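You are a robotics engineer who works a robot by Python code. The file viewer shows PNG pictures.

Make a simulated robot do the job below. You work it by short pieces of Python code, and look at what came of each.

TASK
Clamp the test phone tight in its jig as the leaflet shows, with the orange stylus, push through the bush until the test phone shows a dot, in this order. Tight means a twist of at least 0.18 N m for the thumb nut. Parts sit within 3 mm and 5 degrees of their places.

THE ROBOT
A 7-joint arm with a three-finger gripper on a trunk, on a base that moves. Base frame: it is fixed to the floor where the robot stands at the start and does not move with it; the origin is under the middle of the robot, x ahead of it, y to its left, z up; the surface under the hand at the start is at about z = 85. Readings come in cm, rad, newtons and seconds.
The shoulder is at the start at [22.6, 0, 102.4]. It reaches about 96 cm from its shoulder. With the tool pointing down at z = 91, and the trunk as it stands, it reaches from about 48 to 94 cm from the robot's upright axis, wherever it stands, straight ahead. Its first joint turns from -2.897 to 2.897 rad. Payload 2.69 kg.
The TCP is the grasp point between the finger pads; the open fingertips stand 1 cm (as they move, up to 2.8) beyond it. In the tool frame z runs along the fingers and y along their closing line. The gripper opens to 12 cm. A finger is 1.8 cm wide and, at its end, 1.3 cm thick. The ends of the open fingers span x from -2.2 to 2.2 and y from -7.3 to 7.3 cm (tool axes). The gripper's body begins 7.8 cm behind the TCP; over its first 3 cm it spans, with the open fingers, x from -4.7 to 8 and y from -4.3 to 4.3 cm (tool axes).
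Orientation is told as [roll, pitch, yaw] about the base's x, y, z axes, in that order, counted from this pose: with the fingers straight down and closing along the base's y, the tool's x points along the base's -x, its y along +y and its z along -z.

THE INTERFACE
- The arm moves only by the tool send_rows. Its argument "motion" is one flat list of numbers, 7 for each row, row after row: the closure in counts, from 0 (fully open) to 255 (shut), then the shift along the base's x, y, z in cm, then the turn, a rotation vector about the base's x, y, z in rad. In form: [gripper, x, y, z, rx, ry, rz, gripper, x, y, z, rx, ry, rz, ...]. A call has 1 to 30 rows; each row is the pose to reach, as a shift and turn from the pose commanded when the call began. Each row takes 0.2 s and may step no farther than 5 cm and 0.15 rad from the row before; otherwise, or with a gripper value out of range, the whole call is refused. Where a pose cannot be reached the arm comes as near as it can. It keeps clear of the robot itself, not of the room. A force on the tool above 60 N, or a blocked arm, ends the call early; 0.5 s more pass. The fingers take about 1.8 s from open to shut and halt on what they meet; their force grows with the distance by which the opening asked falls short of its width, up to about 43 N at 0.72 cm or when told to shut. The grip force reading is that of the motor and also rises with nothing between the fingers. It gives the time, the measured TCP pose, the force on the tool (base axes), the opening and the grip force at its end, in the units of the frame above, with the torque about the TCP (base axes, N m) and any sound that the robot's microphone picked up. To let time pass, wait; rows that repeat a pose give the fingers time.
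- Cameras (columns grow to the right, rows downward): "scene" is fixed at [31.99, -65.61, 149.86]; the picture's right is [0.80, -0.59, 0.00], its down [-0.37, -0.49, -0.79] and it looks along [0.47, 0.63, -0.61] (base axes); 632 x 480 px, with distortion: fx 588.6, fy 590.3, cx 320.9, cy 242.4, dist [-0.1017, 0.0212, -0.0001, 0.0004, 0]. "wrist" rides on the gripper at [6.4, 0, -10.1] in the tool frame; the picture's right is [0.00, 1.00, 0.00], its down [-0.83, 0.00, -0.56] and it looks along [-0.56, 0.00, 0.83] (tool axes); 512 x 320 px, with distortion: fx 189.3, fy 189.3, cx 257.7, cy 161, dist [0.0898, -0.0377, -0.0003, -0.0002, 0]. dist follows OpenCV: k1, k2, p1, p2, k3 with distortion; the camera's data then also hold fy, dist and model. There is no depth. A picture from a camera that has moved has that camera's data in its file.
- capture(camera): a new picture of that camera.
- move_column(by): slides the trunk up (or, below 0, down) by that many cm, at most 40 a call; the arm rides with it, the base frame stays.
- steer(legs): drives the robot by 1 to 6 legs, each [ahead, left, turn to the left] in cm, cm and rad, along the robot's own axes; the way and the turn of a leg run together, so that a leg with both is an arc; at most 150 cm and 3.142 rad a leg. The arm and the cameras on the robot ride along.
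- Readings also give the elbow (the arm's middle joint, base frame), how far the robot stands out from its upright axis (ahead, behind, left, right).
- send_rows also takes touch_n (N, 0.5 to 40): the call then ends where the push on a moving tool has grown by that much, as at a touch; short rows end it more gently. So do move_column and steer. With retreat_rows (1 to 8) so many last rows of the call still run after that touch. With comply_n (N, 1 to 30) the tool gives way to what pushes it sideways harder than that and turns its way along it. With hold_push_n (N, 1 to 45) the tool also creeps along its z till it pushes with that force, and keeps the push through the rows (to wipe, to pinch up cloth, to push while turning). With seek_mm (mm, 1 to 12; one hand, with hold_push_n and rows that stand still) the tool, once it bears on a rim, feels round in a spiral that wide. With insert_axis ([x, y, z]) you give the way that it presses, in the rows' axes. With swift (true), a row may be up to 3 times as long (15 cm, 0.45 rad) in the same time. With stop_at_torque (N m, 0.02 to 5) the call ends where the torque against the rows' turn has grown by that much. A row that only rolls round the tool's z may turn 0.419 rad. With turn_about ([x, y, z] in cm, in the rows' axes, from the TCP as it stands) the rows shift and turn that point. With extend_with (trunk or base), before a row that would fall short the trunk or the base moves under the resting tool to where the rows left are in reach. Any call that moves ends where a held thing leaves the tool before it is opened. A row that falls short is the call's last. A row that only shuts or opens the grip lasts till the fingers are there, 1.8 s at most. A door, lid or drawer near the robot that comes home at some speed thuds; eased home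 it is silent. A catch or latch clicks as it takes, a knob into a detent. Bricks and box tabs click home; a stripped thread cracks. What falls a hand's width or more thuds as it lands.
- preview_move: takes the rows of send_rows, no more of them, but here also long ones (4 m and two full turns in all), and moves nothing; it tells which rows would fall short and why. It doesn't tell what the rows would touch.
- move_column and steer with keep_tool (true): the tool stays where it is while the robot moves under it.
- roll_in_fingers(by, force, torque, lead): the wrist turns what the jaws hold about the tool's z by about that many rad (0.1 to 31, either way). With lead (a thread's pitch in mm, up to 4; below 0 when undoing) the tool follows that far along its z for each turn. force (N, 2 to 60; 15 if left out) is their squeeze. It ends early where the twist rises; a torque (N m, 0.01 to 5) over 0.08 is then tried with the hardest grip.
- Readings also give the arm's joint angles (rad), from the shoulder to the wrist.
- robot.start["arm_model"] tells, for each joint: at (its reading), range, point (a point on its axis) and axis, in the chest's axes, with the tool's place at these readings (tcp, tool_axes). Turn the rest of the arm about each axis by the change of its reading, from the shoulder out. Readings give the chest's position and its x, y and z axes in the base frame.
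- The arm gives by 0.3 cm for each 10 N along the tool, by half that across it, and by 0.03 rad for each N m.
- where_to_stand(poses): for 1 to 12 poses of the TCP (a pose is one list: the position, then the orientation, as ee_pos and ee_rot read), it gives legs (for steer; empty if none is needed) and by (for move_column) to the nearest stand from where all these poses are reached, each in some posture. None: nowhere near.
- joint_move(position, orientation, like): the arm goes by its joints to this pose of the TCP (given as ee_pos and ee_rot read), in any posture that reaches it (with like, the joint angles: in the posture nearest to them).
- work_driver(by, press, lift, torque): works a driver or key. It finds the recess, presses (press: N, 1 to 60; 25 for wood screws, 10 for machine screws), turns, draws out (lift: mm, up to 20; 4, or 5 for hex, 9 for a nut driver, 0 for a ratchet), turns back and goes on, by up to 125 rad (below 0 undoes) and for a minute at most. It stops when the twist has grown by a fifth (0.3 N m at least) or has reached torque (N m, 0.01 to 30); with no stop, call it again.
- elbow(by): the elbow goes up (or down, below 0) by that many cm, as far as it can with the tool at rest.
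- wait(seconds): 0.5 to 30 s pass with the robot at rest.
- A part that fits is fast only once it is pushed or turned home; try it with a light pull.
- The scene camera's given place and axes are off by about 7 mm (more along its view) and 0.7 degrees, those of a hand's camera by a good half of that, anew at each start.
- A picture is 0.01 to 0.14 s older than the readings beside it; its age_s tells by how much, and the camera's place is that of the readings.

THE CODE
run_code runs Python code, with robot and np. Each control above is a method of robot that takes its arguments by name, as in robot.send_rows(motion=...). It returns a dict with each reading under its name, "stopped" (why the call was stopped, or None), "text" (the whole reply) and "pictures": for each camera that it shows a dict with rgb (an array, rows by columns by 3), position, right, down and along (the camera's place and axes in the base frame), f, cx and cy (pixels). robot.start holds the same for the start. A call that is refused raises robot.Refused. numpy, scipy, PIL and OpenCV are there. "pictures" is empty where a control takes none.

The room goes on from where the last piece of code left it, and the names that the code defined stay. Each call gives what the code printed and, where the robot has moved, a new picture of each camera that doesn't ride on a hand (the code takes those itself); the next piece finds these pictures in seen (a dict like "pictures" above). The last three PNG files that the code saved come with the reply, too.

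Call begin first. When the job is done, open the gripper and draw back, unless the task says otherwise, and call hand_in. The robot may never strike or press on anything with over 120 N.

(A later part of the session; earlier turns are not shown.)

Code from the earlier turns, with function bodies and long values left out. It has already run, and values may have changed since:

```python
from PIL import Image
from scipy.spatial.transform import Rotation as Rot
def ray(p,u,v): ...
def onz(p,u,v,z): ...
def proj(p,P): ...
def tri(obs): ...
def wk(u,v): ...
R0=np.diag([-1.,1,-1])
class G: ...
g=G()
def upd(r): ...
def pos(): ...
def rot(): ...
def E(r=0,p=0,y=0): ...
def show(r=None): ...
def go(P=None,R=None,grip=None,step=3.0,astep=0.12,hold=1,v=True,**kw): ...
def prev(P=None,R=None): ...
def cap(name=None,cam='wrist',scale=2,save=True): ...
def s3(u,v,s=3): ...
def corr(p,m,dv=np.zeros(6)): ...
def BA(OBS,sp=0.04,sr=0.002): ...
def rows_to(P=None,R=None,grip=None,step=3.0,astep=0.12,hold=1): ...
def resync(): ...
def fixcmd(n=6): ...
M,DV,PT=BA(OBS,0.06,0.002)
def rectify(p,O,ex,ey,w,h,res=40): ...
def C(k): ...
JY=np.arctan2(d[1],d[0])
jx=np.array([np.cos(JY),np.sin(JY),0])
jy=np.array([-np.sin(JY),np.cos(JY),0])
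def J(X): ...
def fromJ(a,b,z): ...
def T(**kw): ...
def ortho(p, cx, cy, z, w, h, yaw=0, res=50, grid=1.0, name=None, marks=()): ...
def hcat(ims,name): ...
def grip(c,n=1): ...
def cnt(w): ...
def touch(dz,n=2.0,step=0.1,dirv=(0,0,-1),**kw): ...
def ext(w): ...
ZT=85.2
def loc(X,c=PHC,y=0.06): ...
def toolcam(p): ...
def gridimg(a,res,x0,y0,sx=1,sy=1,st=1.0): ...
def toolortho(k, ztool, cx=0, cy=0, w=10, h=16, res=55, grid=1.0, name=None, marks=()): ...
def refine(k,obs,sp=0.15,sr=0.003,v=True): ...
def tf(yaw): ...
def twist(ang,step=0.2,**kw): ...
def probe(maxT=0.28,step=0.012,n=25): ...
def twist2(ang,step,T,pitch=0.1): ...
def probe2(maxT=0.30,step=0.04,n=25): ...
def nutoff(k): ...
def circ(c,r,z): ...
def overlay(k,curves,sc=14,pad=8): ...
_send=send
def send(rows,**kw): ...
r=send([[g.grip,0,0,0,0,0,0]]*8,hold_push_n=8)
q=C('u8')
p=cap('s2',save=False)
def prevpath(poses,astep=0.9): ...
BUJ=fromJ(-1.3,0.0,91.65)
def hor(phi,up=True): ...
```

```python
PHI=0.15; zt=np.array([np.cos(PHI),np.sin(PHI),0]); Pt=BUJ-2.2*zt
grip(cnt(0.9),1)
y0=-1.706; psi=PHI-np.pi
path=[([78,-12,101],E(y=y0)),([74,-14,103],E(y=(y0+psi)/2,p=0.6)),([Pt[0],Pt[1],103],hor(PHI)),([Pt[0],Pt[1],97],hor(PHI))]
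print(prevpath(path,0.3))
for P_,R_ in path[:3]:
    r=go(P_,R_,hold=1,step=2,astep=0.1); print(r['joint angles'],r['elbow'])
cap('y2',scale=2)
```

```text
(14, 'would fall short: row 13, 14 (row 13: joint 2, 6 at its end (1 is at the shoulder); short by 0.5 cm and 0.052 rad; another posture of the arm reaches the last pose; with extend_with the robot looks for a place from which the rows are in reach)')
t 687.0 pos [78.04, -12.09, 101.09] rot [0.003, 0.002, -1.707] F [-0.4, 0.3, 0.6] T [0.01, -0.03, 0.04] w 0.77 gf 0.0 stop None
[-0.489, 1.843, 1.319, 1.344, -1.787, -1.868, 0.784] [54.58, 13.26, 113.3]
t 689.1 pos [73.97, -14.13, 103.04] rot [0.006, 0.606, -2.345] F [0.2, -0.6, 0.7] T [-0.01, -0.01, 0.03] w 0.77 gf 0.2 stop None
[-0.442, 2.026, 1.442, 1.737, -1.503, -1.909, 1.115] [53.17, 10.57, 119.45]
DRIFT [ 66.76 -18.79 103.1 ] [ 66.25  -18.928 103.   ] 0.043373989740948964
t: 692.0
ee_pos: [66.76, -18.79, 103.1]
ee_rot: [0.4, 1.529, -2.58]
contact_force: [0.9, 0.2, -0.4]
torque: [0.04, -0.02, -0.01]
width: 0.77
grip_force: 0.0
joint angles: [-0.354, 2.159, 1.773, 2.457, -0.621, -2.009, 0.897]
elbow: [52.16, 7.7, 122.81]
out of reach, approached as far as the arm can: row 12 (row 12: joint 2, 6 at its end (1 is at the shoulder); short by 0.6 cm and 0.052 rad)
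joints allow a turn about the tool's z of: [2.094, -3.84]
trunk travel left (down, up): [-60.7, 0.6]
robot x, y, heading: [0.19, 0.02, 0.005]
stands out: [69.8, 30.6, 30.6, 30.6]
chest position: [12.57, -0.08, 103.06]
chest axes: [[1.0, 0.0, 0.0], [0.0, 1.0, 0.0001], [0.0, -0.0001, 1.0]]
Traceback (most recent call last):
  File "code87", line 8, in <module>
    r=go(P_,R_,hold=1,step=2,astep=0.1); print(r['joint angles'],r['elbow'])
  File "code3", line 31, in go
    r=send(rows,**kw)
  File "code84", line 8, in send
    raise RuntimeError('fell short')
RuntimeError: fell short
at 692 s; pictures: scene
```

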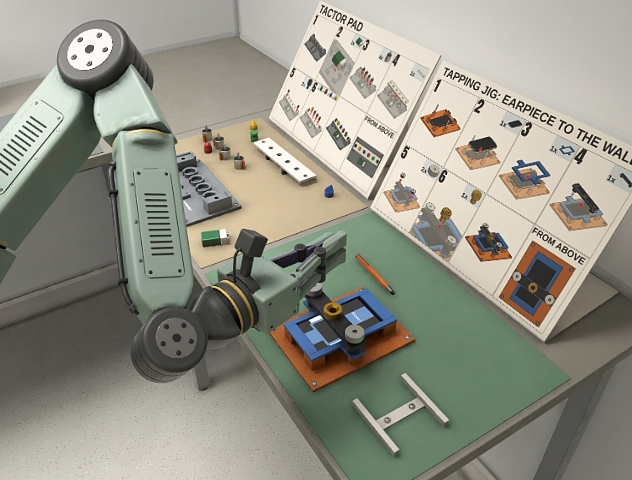

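```python
r=go(*path[1],hold=0,step=2,astep=0.1)
r=go([84,-11,101],E(y=y0),hold=1,step=2,astep=0.1)
r=upd(robot.steer(legs=[[-7,0,0]])); resync(); g.err=[]; print(r['text'])
for phi in (-0.4,-0.25,-0.1,0.05):
    zt=np.array([np.cos(phi),np.sin(phi),0]); Pt=BUJ-2.2*zt; psi=phi-np.pi
    path=[([82.9,-10,87.8],E(y=y0)),([82,-10,94],E(y=y0)),([76,-12,101],E(y=y0)),([72,-15,102],E(y=(y0+psi)/2,p=0.7)),([Pt[0],Pt[1],102],hor(phi)),([Pt[0],Pt[1],94.5],hor(phi))]
    print(phi,prevpath(path,0.3))
```

```text
t 694.9 pos [74.13, -14.01, 103.04] rot [-0.008, 0.594, -2.352] F [0.1, 0.6, 0.4] T [0.02, 0.01, -0.03] w 0.77 gf 0.0 stop None
t 697.3 pos [84.17, -10.96, 100.88] rot [-0.008, -0.007, -1.707] F [0.0, 0.3, -0.3] T [0.01, 0.0, -0.03] w 0.77 gf 0.0 stop None
t: 698.8
ee_pos: [77.17, -11.07, 100.86]
ee_rot: [-0.007, -0.006, -1.708]
contact_force: [-0.3, -0.1, -0.7]
torque: [0.01, 0.0, 0.0]
width: 0.77
grip_force: 0.1
joint angles: [-0.356, 1.852, 1.389, 1.016, -1.731, -1.871, 0.997]
elbow: [49.0, 8.83, 113.32]
trunk travel left (down, up): [-60.4, 0.9]
robot x, y, heading: [-7.4, 0.24, 0.0]
stands out: [89.5, 30.6, 30.6, 30.6]
chest position: [5.64, -0.09, 102.68]
chest axes: [[1.0, 0.0, 0.0001], [0.0, 1.0, 0.0], [-0.0001, 0.0, 1.0]]
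-0.4 (13, 'every row is in reach')
-0.25 (12, 'every row is in reach')
-0.1 (12, 'every row is in reach')
0.05 (12, 'every row is in reach')
at 699 s; pictures: scene
```

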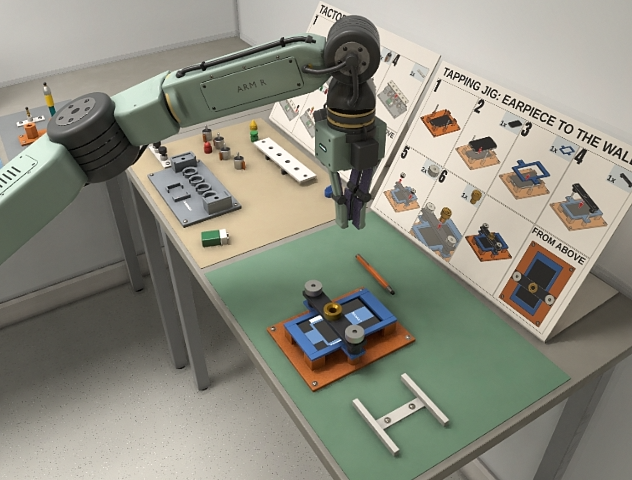

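```python
grip(cnt(2.4),1)
go([81,-10.3,96],E(y=y0),hold=1,step=2)
go([82.86,-9.98,92],E(y=y0),hold=1,step=1.5)
go([82.86,-9.98,89.6],E(y=y0),hold=2,step=1)
print(np.array(g.err))
cap('y3',scale=3)
toolortho('y3',pos()[2]-85.65,cx=1.5,w=5,h=14,res=70,name='o1.png')
```

```text
t 700.8 pos [80.9, -10.35, 96.19] rot [0.002, -0.003, -1.71] F [-0.2, 0.5, 0.7] T [-0.02, 0.0, -0.02] w 2.41 gf 0.1 stop None
t 701.7 pos [82.85, -10.16, 91.91] rot [0.0, -0.003, -1.71] F [-0.4, -0.5, 0.4] T [0.03, 0.03, 0.01] w 2.41 gf 0.1 stop None
t 702.8 pos [82.88, -9.89, 89.55] rot [0.002, -0.002, -1.706] F [0.5, 0.4, 0.2] T [0.03, 0.0, 0.0] w 2.41 gf 0.0 stop None
[[-0.03  -0.01   0.     0.     0.     0.   ]
 [-0.1   -0.05   0.19  -0.003 -0.002 -0.004]
 [-0.01  -0.18  -0.09  -0.003  0.    -0.004]
 [ 0.02   0.09  -0.05  -0.002 -0.002  0.   ]]
at 703 s; pictures: scene, y3.png, o1.png
```

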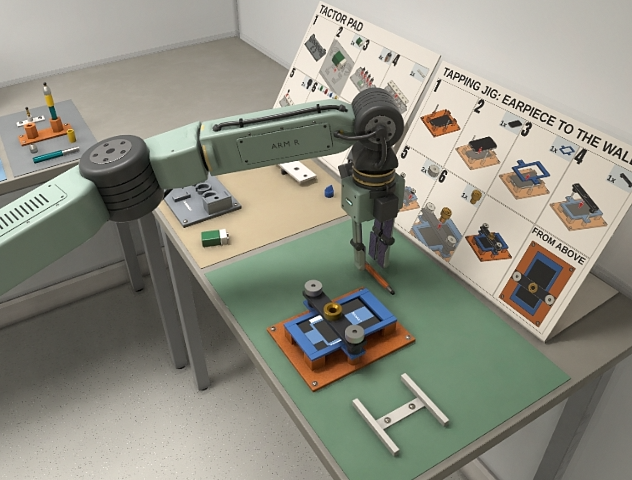

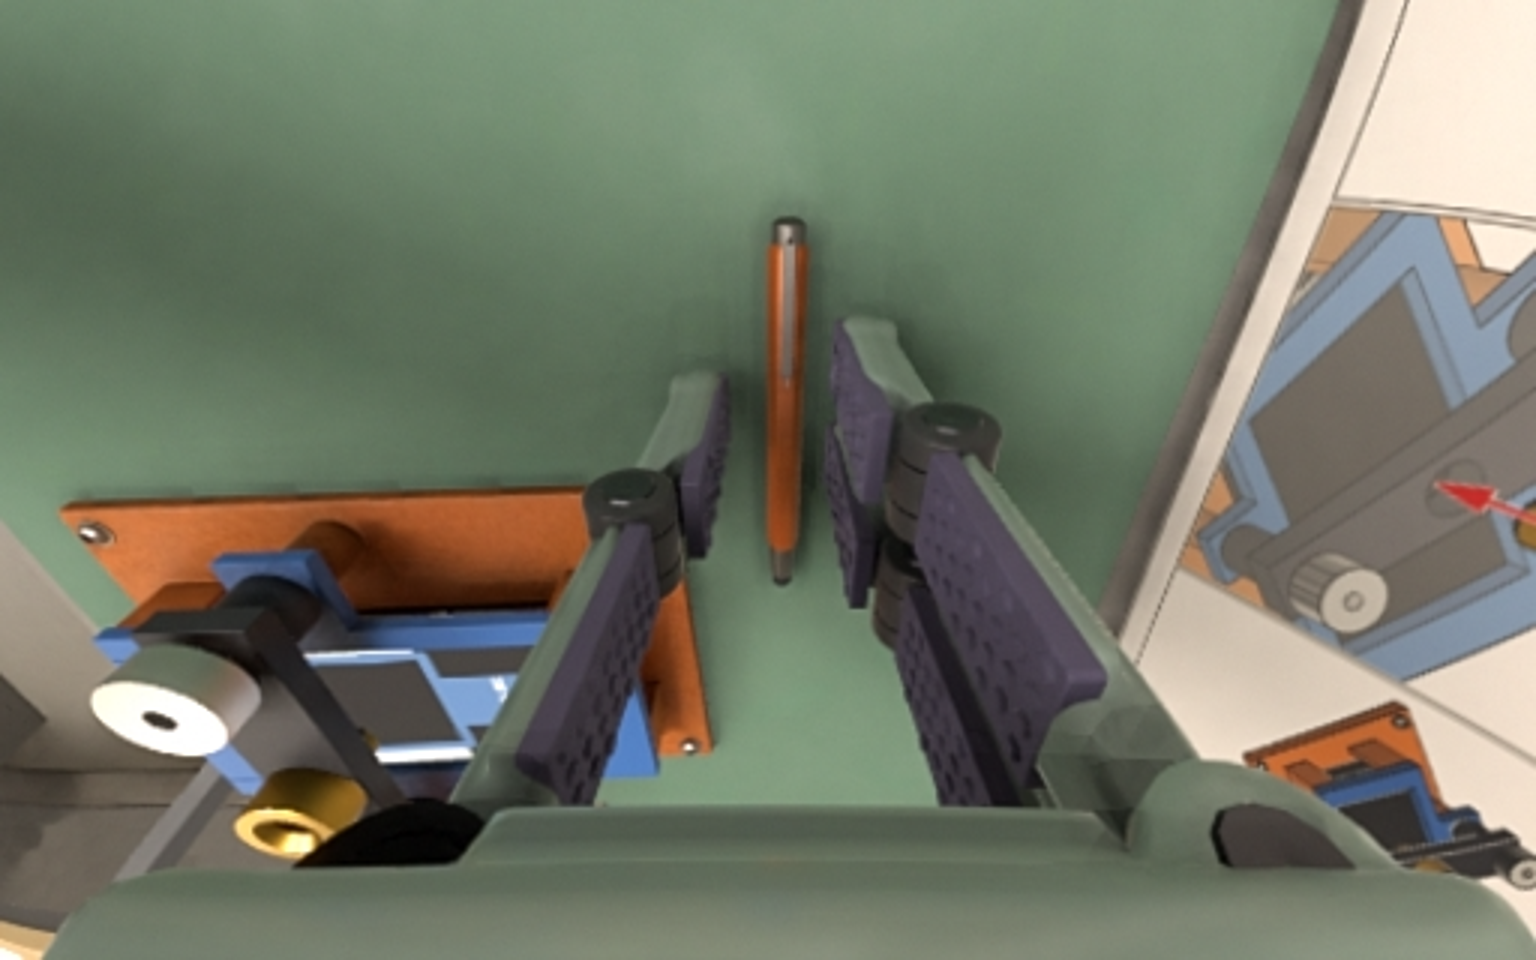

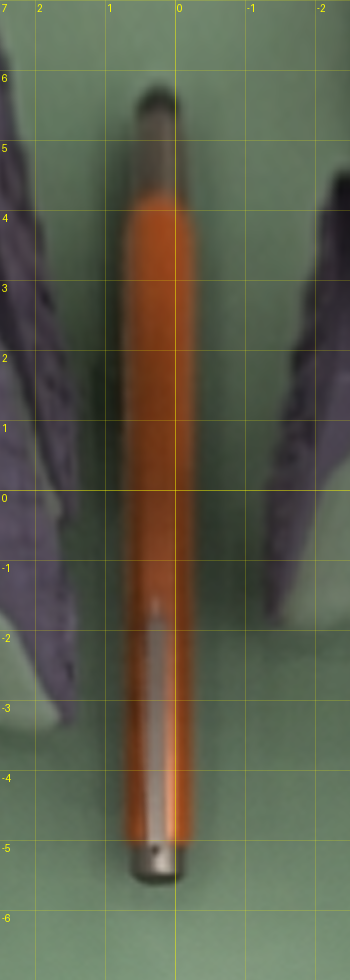

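```python
a,b=tf(y0)
go(g.cP+0.19*b,None,hold=1)
grip(cnt(1.6),2)
go(g.cP+[0,0,-0.9],None,hold=1,step=0.3)
r=touch(1.2,2.5,0.06); print(g.cP, ZT+ext(1.6))
go(g.cP+[0,0,-0.02],None,hold=0,v=False)
cap('y4',save=False)
r=grip(cnt(1.2),2); show()
r=grip(cnt(0.3),4); show()
zg=(pos()[2]+g.cP[2])/2; YP=g.cP.copy()
cap('y5',save=False)
r=go(g.cP+[0,0,1.2],None,step=0.2,hold=2)
cap('y6',scale=3)
hcat([toolortho(k,zg-85.65,cx=1.5,w=4,h=14,res=70) for k in ('y4','y5','y6')],'o1.png'); print(zg)
```

```text
t 703.3 pos [83.02, -10.1, 89.58] rot [0.002, -0.002, -1.706] F [-0.6, 0.1, 0.2] T [-0.01, 0.0, 0.04] w 2.41 gf 0.2 stop None
t 705.2 pos [82.92, -9.86, 88.64] rot [0.002, -0.002, -1.706] F [0.9, -0.1, 0.0] T [0.02, -0.02, -0.01] w 1.61 gf 0.1 stop None
t 708.5 pos [83.03, -9.82, 87.97] rot [0.002, -0.002, -1.706] F [-0.7, 0.0, 0.5] T [0.02, 0.01, 0.0] w 1.61 gf 0.0 stop stopped in row 14: the force on the tool changed by as much as was asked; the commanded pose now lies on the row's line, as far along as the tool got
[ 83.048 -10.006  87.97 ] 87.90245481909493
t 709.6 pos [83.04, -9.82, 87.97] rot [0.002, -0.002, -1.706] F [-0.4, -0.6, 0.4] T [-0.01, 0.0, 0.01] w 1.18 gf 0.2 stop None
t 711.2 pos [83.04, -9.82, 87.96] rot [0.002, -0.002, -1.706] F [0.6, -0.1, 0.1] T [-0.03, -0.03, -0.01] w 1.03 gf 36.4 stop None
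t 713.1 pos [83.09, -9.97, 89.2] rot [0.002, -0.002, -1.706] F [0.7, -0.6, 0.3] T [0.0, 0.0, -0.01] w 1.03 gf 35.7 stop None
87.955
at 713 s; pictures: scene, y6.png, o1.png
```

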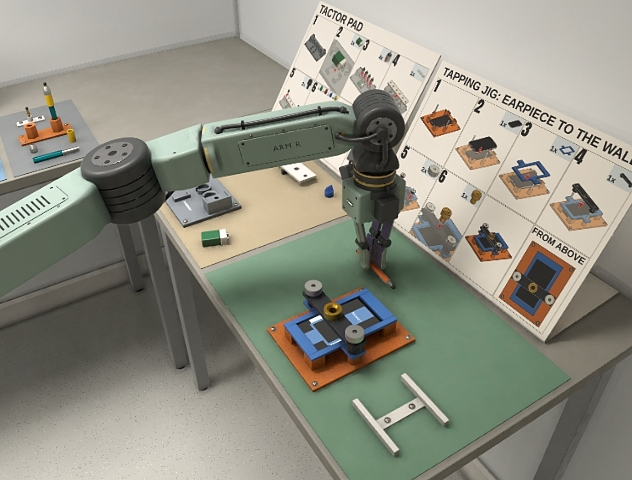

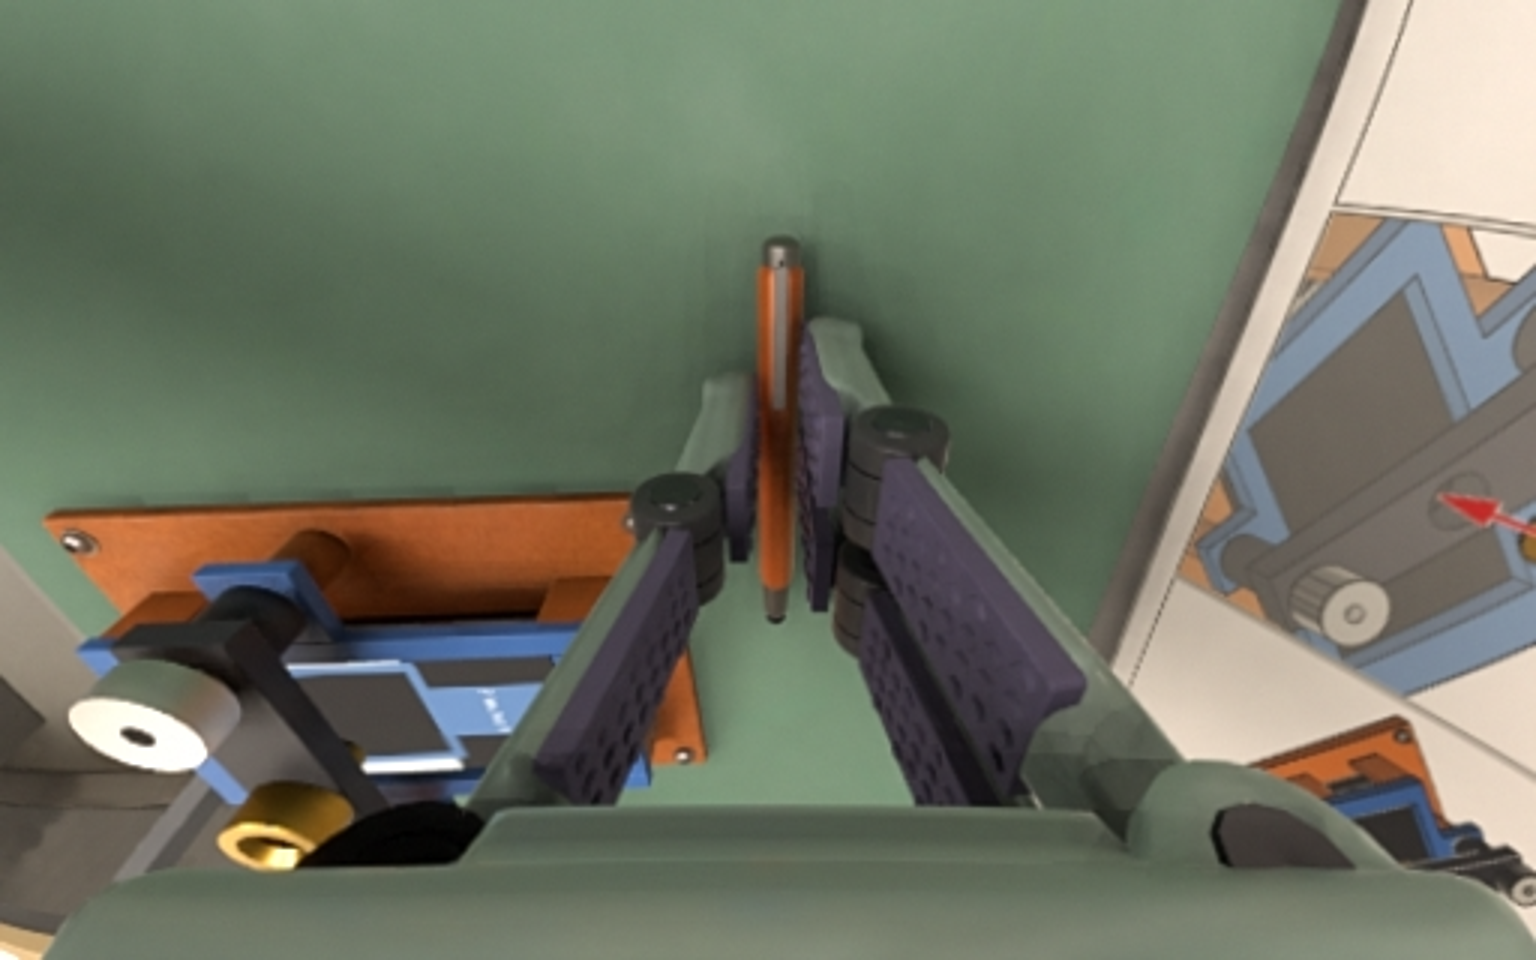

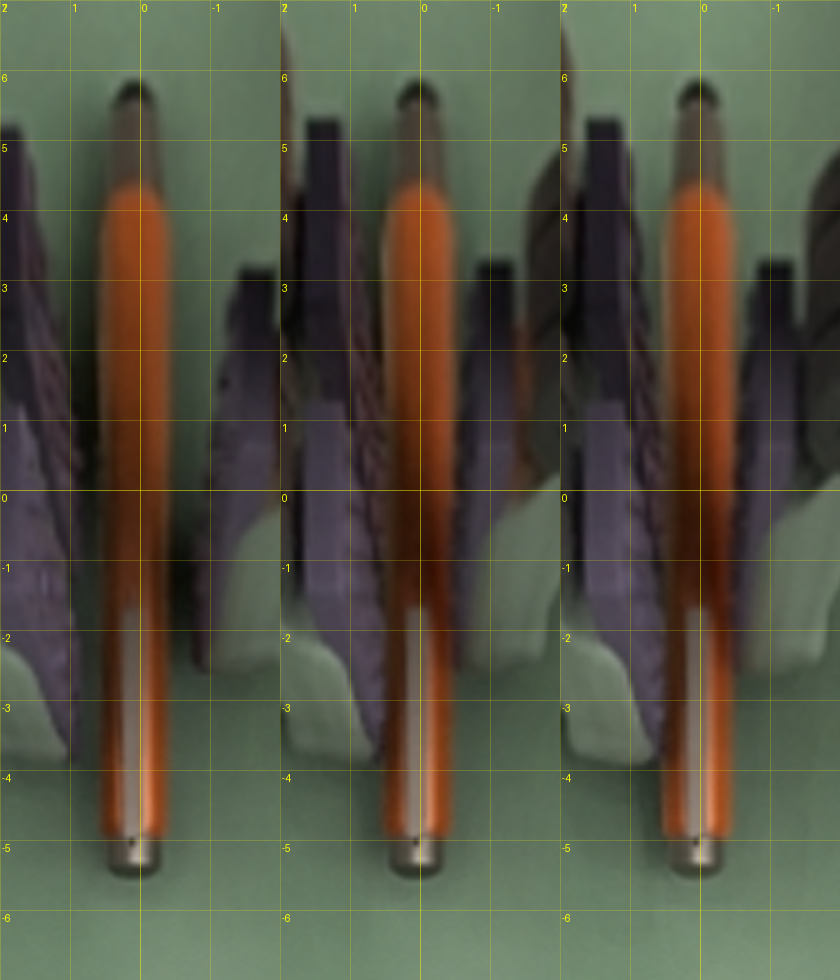

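```python
PHI=JY; RH=hor(PHI); RHt=RH.as_matrix()@R0
tipT=np.array([-7.15,0.04,2.23])
def tcp_for(tip,R): return np.array(tip)-(R.as_matrix()@R0)@tipT
psi=PHI-np.pi
Ph=tcp_for([BUJ[0],BUJ[1],95.8],RH); print(Ph)
path=[([82,-10,94],E(y=y0)),([76,-12,101],E(y=y0)),([72,-15,103],E(y=(y0+psi)/2,p=0.7)),(Ph,RH)]
print(prevpath(path,0.3))
for P_,R_ in path:
    r=go(P_,R_,hold=1,step=1.5,astep=0.07); print(r['joint angles'],r['elbow'])
Ph=tcp_for([BUJ[0],BUJ[1],92.8],RH)
r=go(Ph,RH,hold=2,step=0.5); print(r['joint angles'],r['elbow']); print(np.array(g.err)[-3:])
cap('y7',scale=3)
s=cap('sy7',cam='scene',save=False); Image.fromarray(s['rgb']).crop((220,180,420,380)).resize((1000,1000),Image.BICUBIC).save('o1.png')
```

```text
[ 66.209 -18.353 102.95 ]
(10, 'every row is in reach')
t 714.5 pos [81.73, -9.96, 93.92] rot [0.0, -0.002, -1.708] F [0.2, 0.1, -0.4] T [-0.01, 0.01, -0.01] w 1.03 gf 36.4 stop None
[-0.278, 1.754, 1.433, 0.838, -1.62, -1.792, 1.129] [50.67, 6.11, 109.25]
t 716.6 pos [76.09, -12.09, 101.23] rot [0.001, -0.003, -1.706] F [0.7, 0.4, -0.4] T [0.05, -0.01, 0.04] w 1.03 gf 36.3 stop None
[-0.361, 1.852, 1.354, 1.068, -1.726, -1.888, 0.946] [48.86, 9.01, 112.96]
t 720.0 pos [72.03, -15.01, 102.93] rot [-0.001, 0.697, -2.471] F [-0.2, 0.8, -0.6] T [-0.02, -0.03, 0.05] w 1.03 gf 36.3 stop None
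[-0.393, 2.049, 1.52, 1.644, -1.384, -1.812, 1.29] [46.49, 8.93, 119.12]
t 724.0 pos [66.15, -18.31, 103.08] rot [0.907, 1.567, -2.324] F [-0.2, 0.4, -0.1] T [0.0, 0.0, 0.01] w 1.03 gf 36.3 stop None
[-0.667, 1.881, 1.656, 2.429, -0.168, -1.635, 1.279] [44.7, 18.55, 112.93]
t 725.7 pos [66.08, -18.37, 99.91] rot [0.842, 1.568, -2.39] F [0.1, 0.3, -0.5] T [-0.02, -0.04, 0.0] w 1.03 gf 36.4 stop None
[-0.639, 1.841, 1.752, 2.429, -0.08, -1.665, 1.244] [45.7, 17.86, 110.89]
[[ 0.03  -0.01  -0.07  -0.001  0.003 -0.   ]
 [-0.059  0.043  0.13  -0.003  0.003  0.003]
 [-0.129 -0.017 -0.04  -0.002  0.002  0.002]]
at 726 s; pictures: scene, y7.png, o1.png
```

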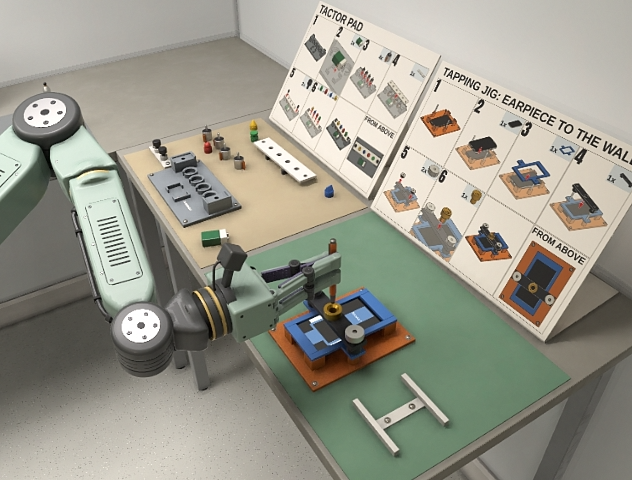

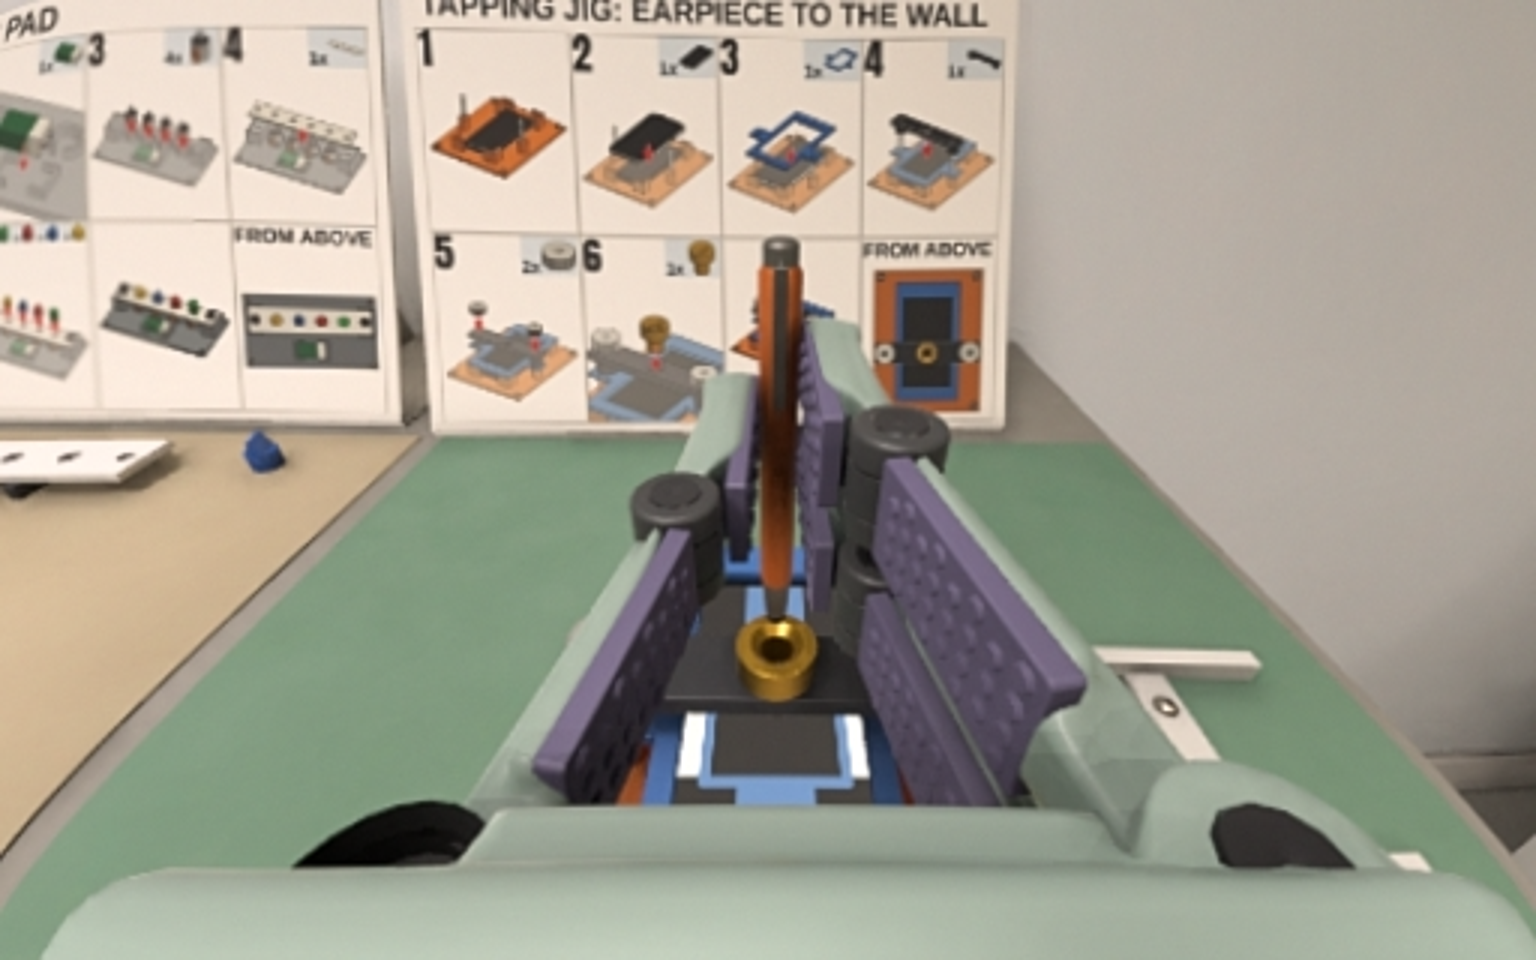

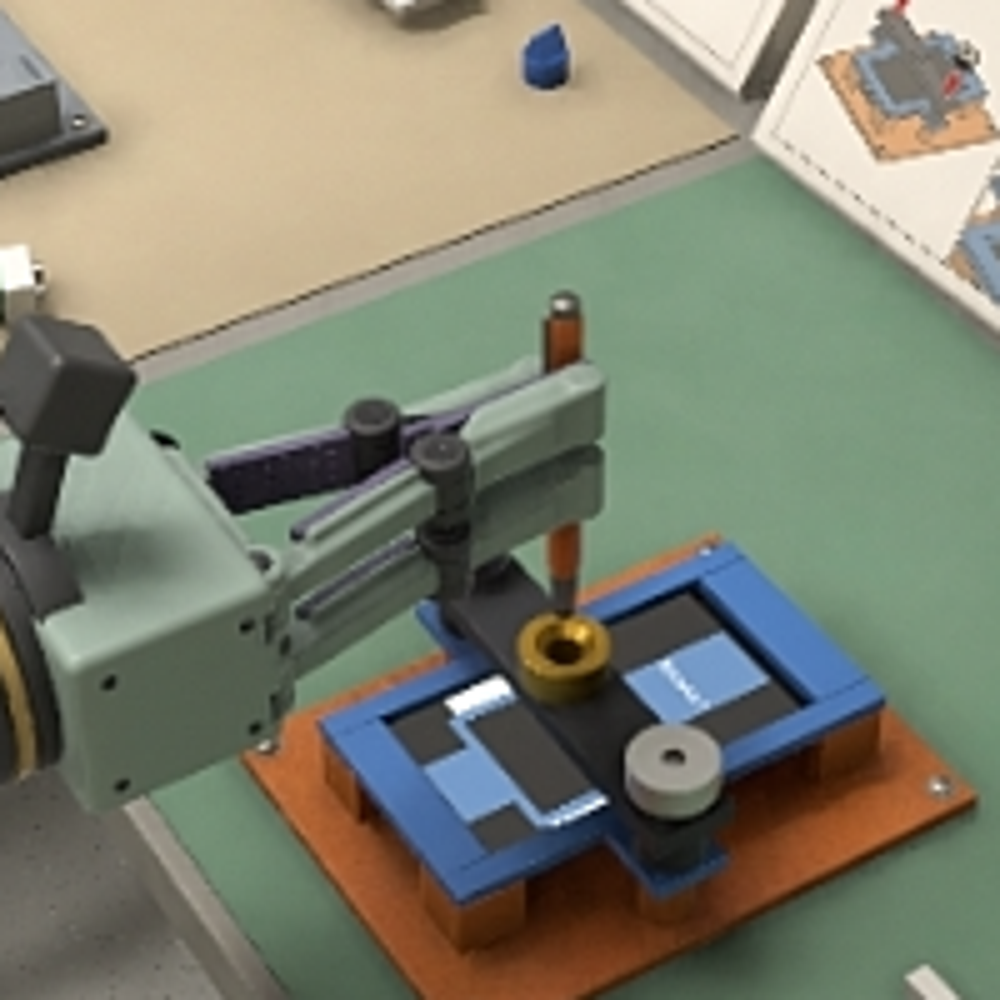

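```python
PT['bush']=BUJ
P,Rr=refine('y7',dict(bush=(777,644),qNL=(710,773),qNR=(841,774),wNL=(676,777),wNR=(870,778),h2=(1166,706),uFL=(745,589),uFR=(804,589)))
tipW=P+(Rr.as_matrix()@R0)@tipT; print('tip',J(tipW),'bush',J(onz(C('y7'),*s3(777,644),91.65)), 'axis',(Rr.as_matrix()@R0)[:,0])
print(proj(C('y7'),tipW)*3+1)
```

```text
y7 rms 0.48488703676229383 dv [ 0.029 -0.09   0.019  0.001 -0.002 -0.   ] TCP [ 66.181 -18.309  99.886] inJ [-3.562  0.082 99.886] rot [ 1.308  1.567 -1.922] yaw-JY -1.8296 | cmd [ 66.209 -18.353  99.95 ] diff [-0.028  0.044 -0.064]
tip [-1.338  0.027 92.734] bush [-1.316 -0.013 91.65 ] axis [0.001 0.003 1.   ]
[[776.159 621.029]]
at 726 s; pictures: none, as the robot has not moved
```

```python
go(g.cP+0.02*jx-0.03*jy,None,hold=1)
def st(): 
    r=g.last; print('   tipz',round(r['ee_pos'][2]-7.15,2),'F',r['contact_force'],'T',r['torque'])
for dz,stp in ((1.5,0.15),(1.0,0.1),(1.0,0.1),(1.0,0.1)):
    r=touch(dz,3.0,stp); st()
    if r['stopped']: break
cap('y8',scale=3)
s=cap('sy8',cam='scene',save=False); Image.fromarray(s['rgb']).crop((220,200,420,400)).resize((1000,1000),Image.BICUBIC).save('o1.png')
```

```text
t 726.2 pos [66.08, -18.37, 99.93] rot [0.8, 1.567, -2.431] F [-0.6, -0.5, 0.3] T [0.04, -0.01, 0.01] w 1.03 gf 35.8 stop None
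t 728.5 pos [66.12, -18.45, 98.34] rot [0.859, 1.567, -2.369] F [0.0, 0.2, -0.5] T [-0.05, -0.02, -0.02] w 1.03 gf 36.1 stop None
   tipz 91.19 F [0.0, 0.2, -0.5] T [-0.05, -0.02, -0.02]
t 730.7 pos [66.22, -18.37, 97.45] rot [0.853, 1.567, -2.378] F [-0.4, 0.2, 0.1] T [0.03, -0.05, 0.0] w 1.03 gf 36.1 stop None
   tipz 90.3 F [-0.4, 0.2, 0.1] T [0.03, -0.05, 0.0]
t 732.9 pos [66.21, -18.41, 96.61] rot [1.005, 1.568, -2.225] F [0.3, 0.3, -0.7] T [-0.02, -0.01, -0.01] w 1.03 gf 35.9 stop None
   tipz 89.46 F [0.3, 0.3, -0.7] T [-0.02, -0.01, -0.01]
t 735.4 pos [66.28, -18.32, 95.49] rot [1.322, 1.565, -1.91] F [0.1, -3.0, 0.5] T [-0.15, 0.02, -0.1] w 1.03 gf 36.5 stop None
   tipz 88.34 F [0.1, -3.0, 0.5] T [-0.15, 0.02, -0.1]
at 735 s; pictures: scene, y8.png, o1.png
```

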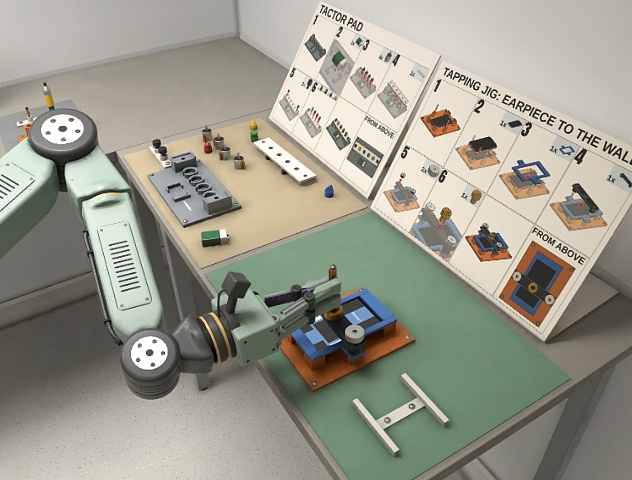

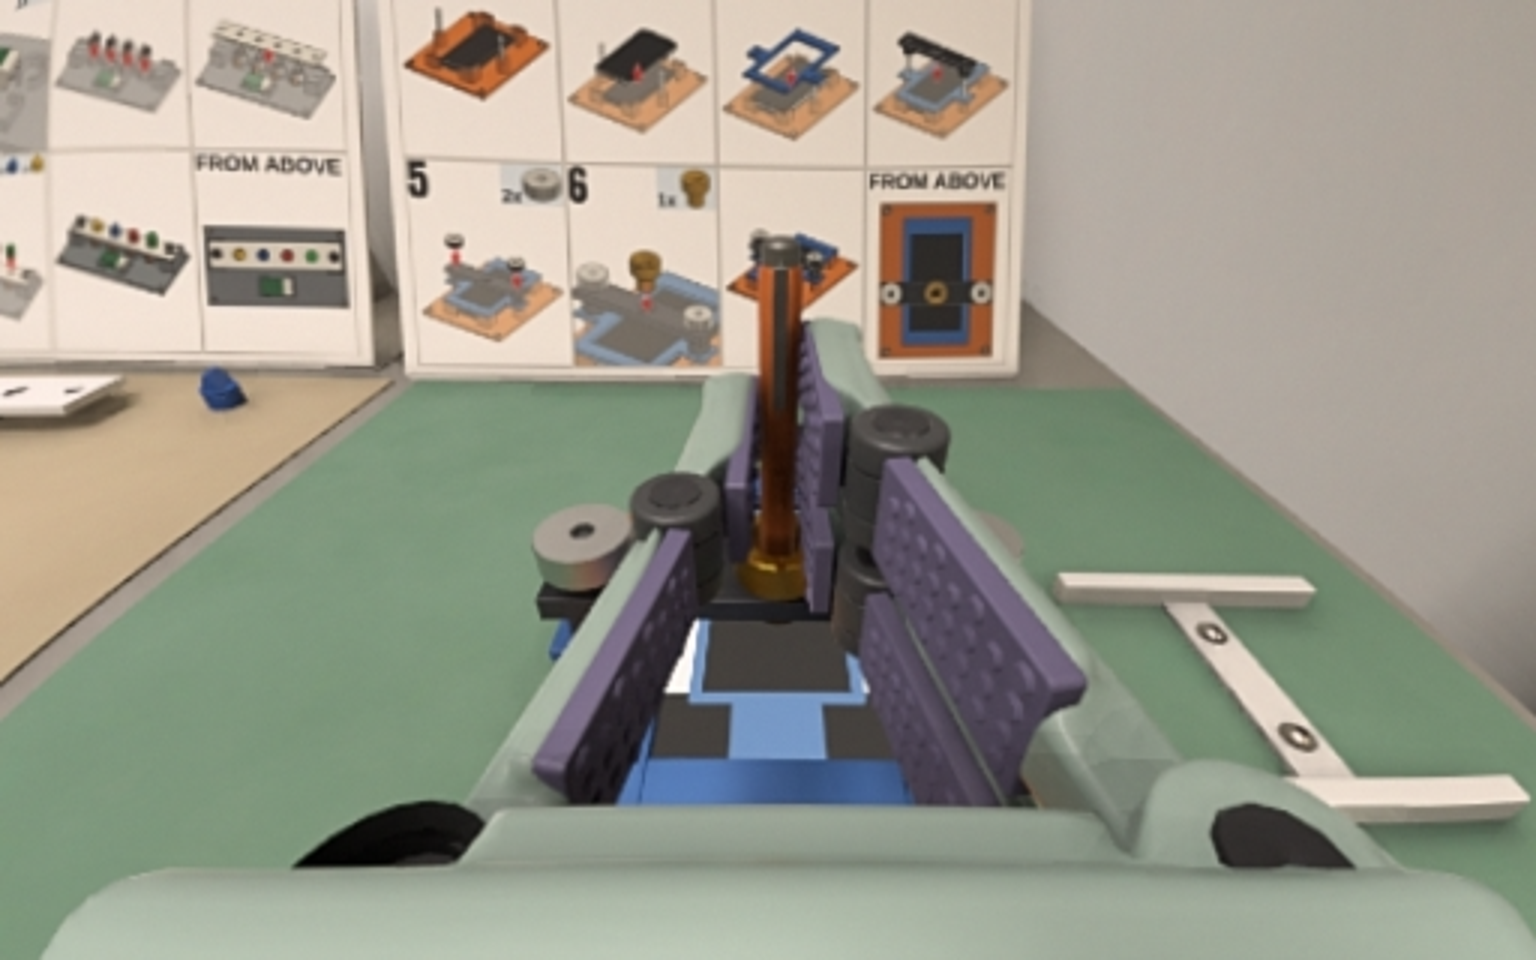

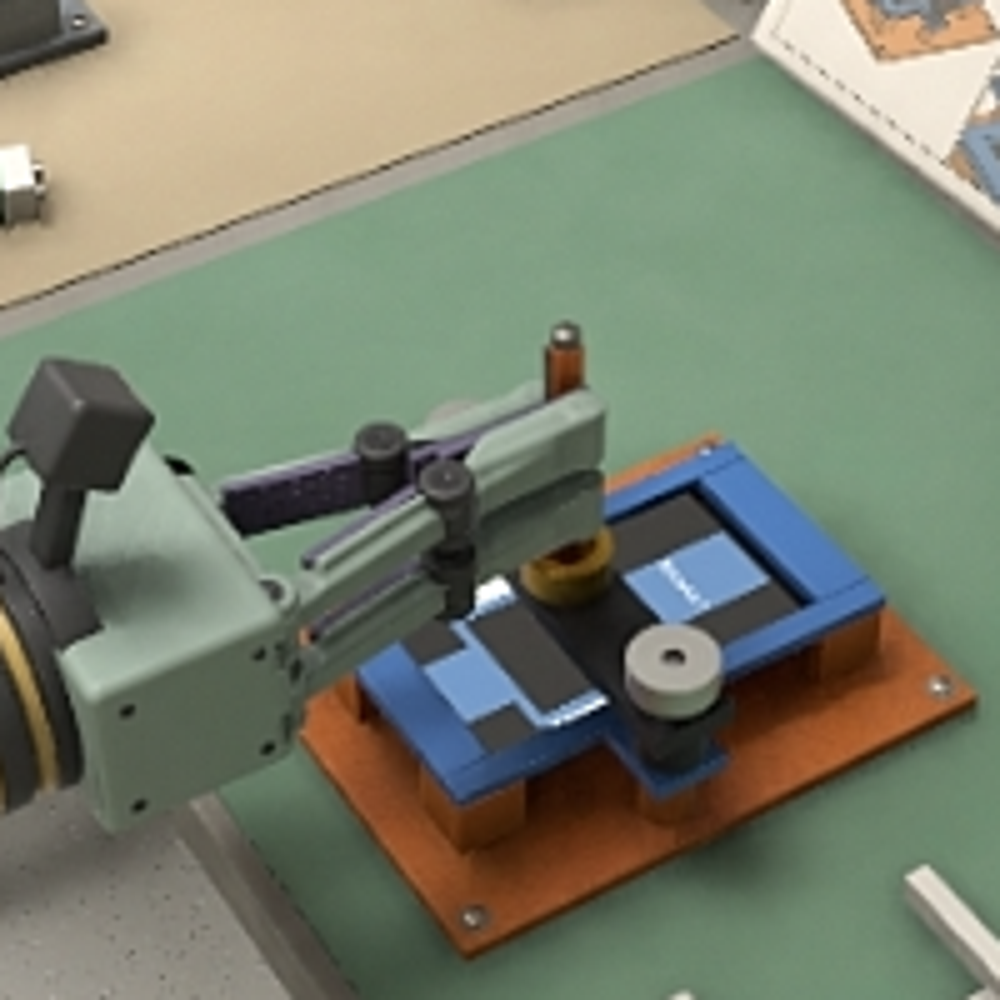

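```python
r=go(g.cP-0.05*jy,None,hold=3); print(r.get('mean force'))
r=touch(0.9,2.5,0.04); st(); print(r['text'])
r=upd(robot.wait(seconds=0.5)); st(); print(r['text'])
p=cap('y9',save=False)
Image.fromarray(p['rgb']).crop((200,170,320,270)).resize((1200,1000),Image.BICUBIC).save('y9.png')
```

```text
t 736.3 pos [66.28, -18.34, 95.46] rot [0.88, 1.567, -2.351] F [-0.4, 0.1, 1.1] T [-0.06, 0.0, -0.02] w 1.03 gf 36.3 stop None
[0.12, -0.92, 0.2]
t 740.1 pos [66.09, -18.42, 94.97] rot [2.04, 1.565, -1.192] F [-0.7, -0.6, 0.5] T [-0.07, 0.02, -0.03] w 1.03 gf 35.8 stop stopped in row 17: the force on the tool changed by as much as was asked; the commanded pose now lies on the row's line, as far along as the tool got
   tipz 87.82 F [-0.7, -0.6, 0.5] T [-0.07, 0.02, -0.03]
t: 740.1
ee_pos: [66.09, -18.42, 94.97]
ee_rot: [2.04, 1.565, -1.192]
contact_force: [-0.7, -0.6, 0.5]
torque: [-0.07, 0.02, -0.03]
width: 1.03
grip_force: 35.8
joint angles: [-0.595, 1.772, 1.897, 2.407, 0.061, -1.698, 1.197]
elbow: [46.56, 17.32, 108.01]
joints allow a turn about the tool's z of: [2.094, -5.76]
trunk travel left (down, up): [-59.8, 1.5]
robot x, y, heading: [-7.42, 0.24, 0.0]
stands out: [76.1, 30.6, 30.6, 30.6]
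chest position: [5.62, -0.08, 102.06]
chest axes: [[1.0, 0.0, 0.0001], [0.0, 1.0, 0.0], [-0.0001, 0.0, 1.0]]
stopped in row 17: the force on the tool changed by as much as was asked; the commanded pose now lies on the row's line, as far along as the tool got
   tipz 87.82 F [-0.5, -0.9, 0.6] T [-0.02, -0.04, -0.01]
t: 740.7
ee_pos: [66.09, -18.42, 94.97]
ee_rot: [1.976, 1.566, -1.255]
contact_force: [-0.5, -0.9, 0.6]
mean force: [0.12, -0.3, 0.65]
torque: [-0.02, -0.04, -0.01]
width: 1.03
grip_force: 36.2
joint angles: [-0.595, 1.772, 1.897, 2.407, 0.059, -1.698, 1.197]
elbow: [46.56, 17.32, 108.01]
trunk travel left (down, up): [-59.8, 1.5]
robot x, y, heading: [-7.42, 0.24, 0.0]
stands out: [76.1, 30.6, 30.6, 30.6]
chest position: [5.62, -0.08, 102.07]
chest axes: [[1.0, 0.0, 0.0], [0.0, 1.0, 0.0], [0.0, 0.0, 1.0]]
at 741 s; pictures: scene, y9.png
```

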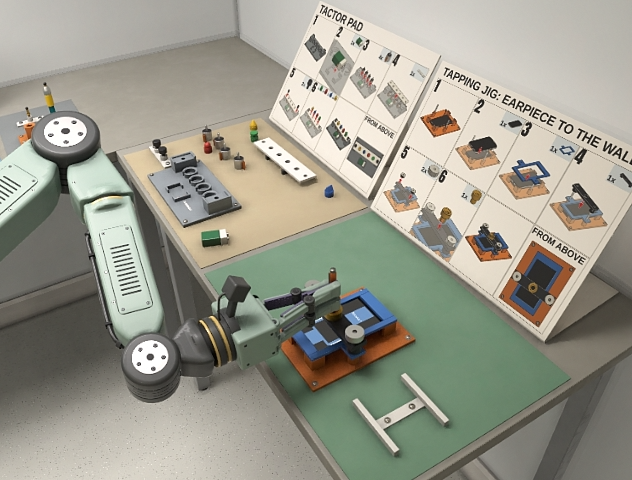

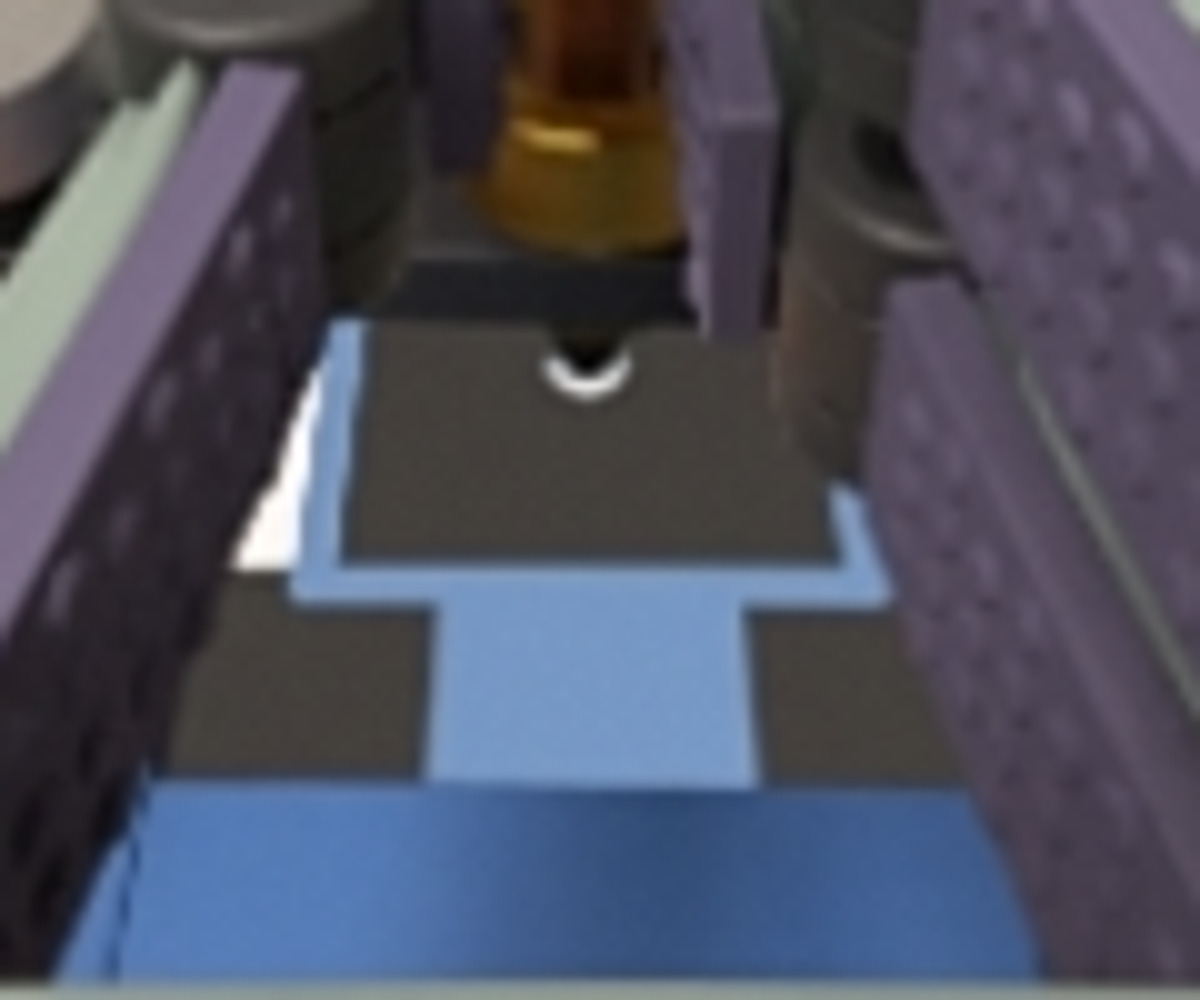

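```python
r=go(g.cP+[0,0,0.7],None,step=0.1,hold=2)
p=cap('y10',save=False)
r=go(g.cP+[0,0,2.0],None,step=0.15,hold=1); st()
p2=cap('y11',save=False)
r=go(g.cP+[0,0,2.5],None,step=0.25,hold=1); st()
p3=cap('y12',scale=3)
hcat([Image.fromarray(x['rgb']).crop((215,170,305,270)).resize((720,800),Image.BICUBIC) for x in (p,p2)],'y10.png')
```

```text
t 742.7 pos [66.12, -18.49, 95.61] rot [1.958, 1.569, -1.274] F [-0.1, 0.2, 0.7] T [0.02, -0.01, -0.02] w 1.03 gf 36.2 stop None
t 745.8 pos [66.12, -18.25, 97.52] rot [1.847, 1.567, -1.381] F [0.9, 0.1, -0.3] T [-0.01, 0.01, 0.01] w 1.03 gf 36.0 stop None
   tipz 90.37 F [0.9, 0.1, -0.3] T [-0.01, 0.01, 0.01]
t 748.1 pos [66.13, -18.3, 100.11] rot [1.881, 1.564, -1.353] F [-0.4, 0.2, 0.3] T [0.0, 0.0, 0.0] w 1.03 gf 35.9 stop None
   tipz 92.96 F [-0.4, 0.2, 0.3] T [0.0, 0.0, 0.0]
at 748 s; pictures: scene, y12.png, y10.png
```

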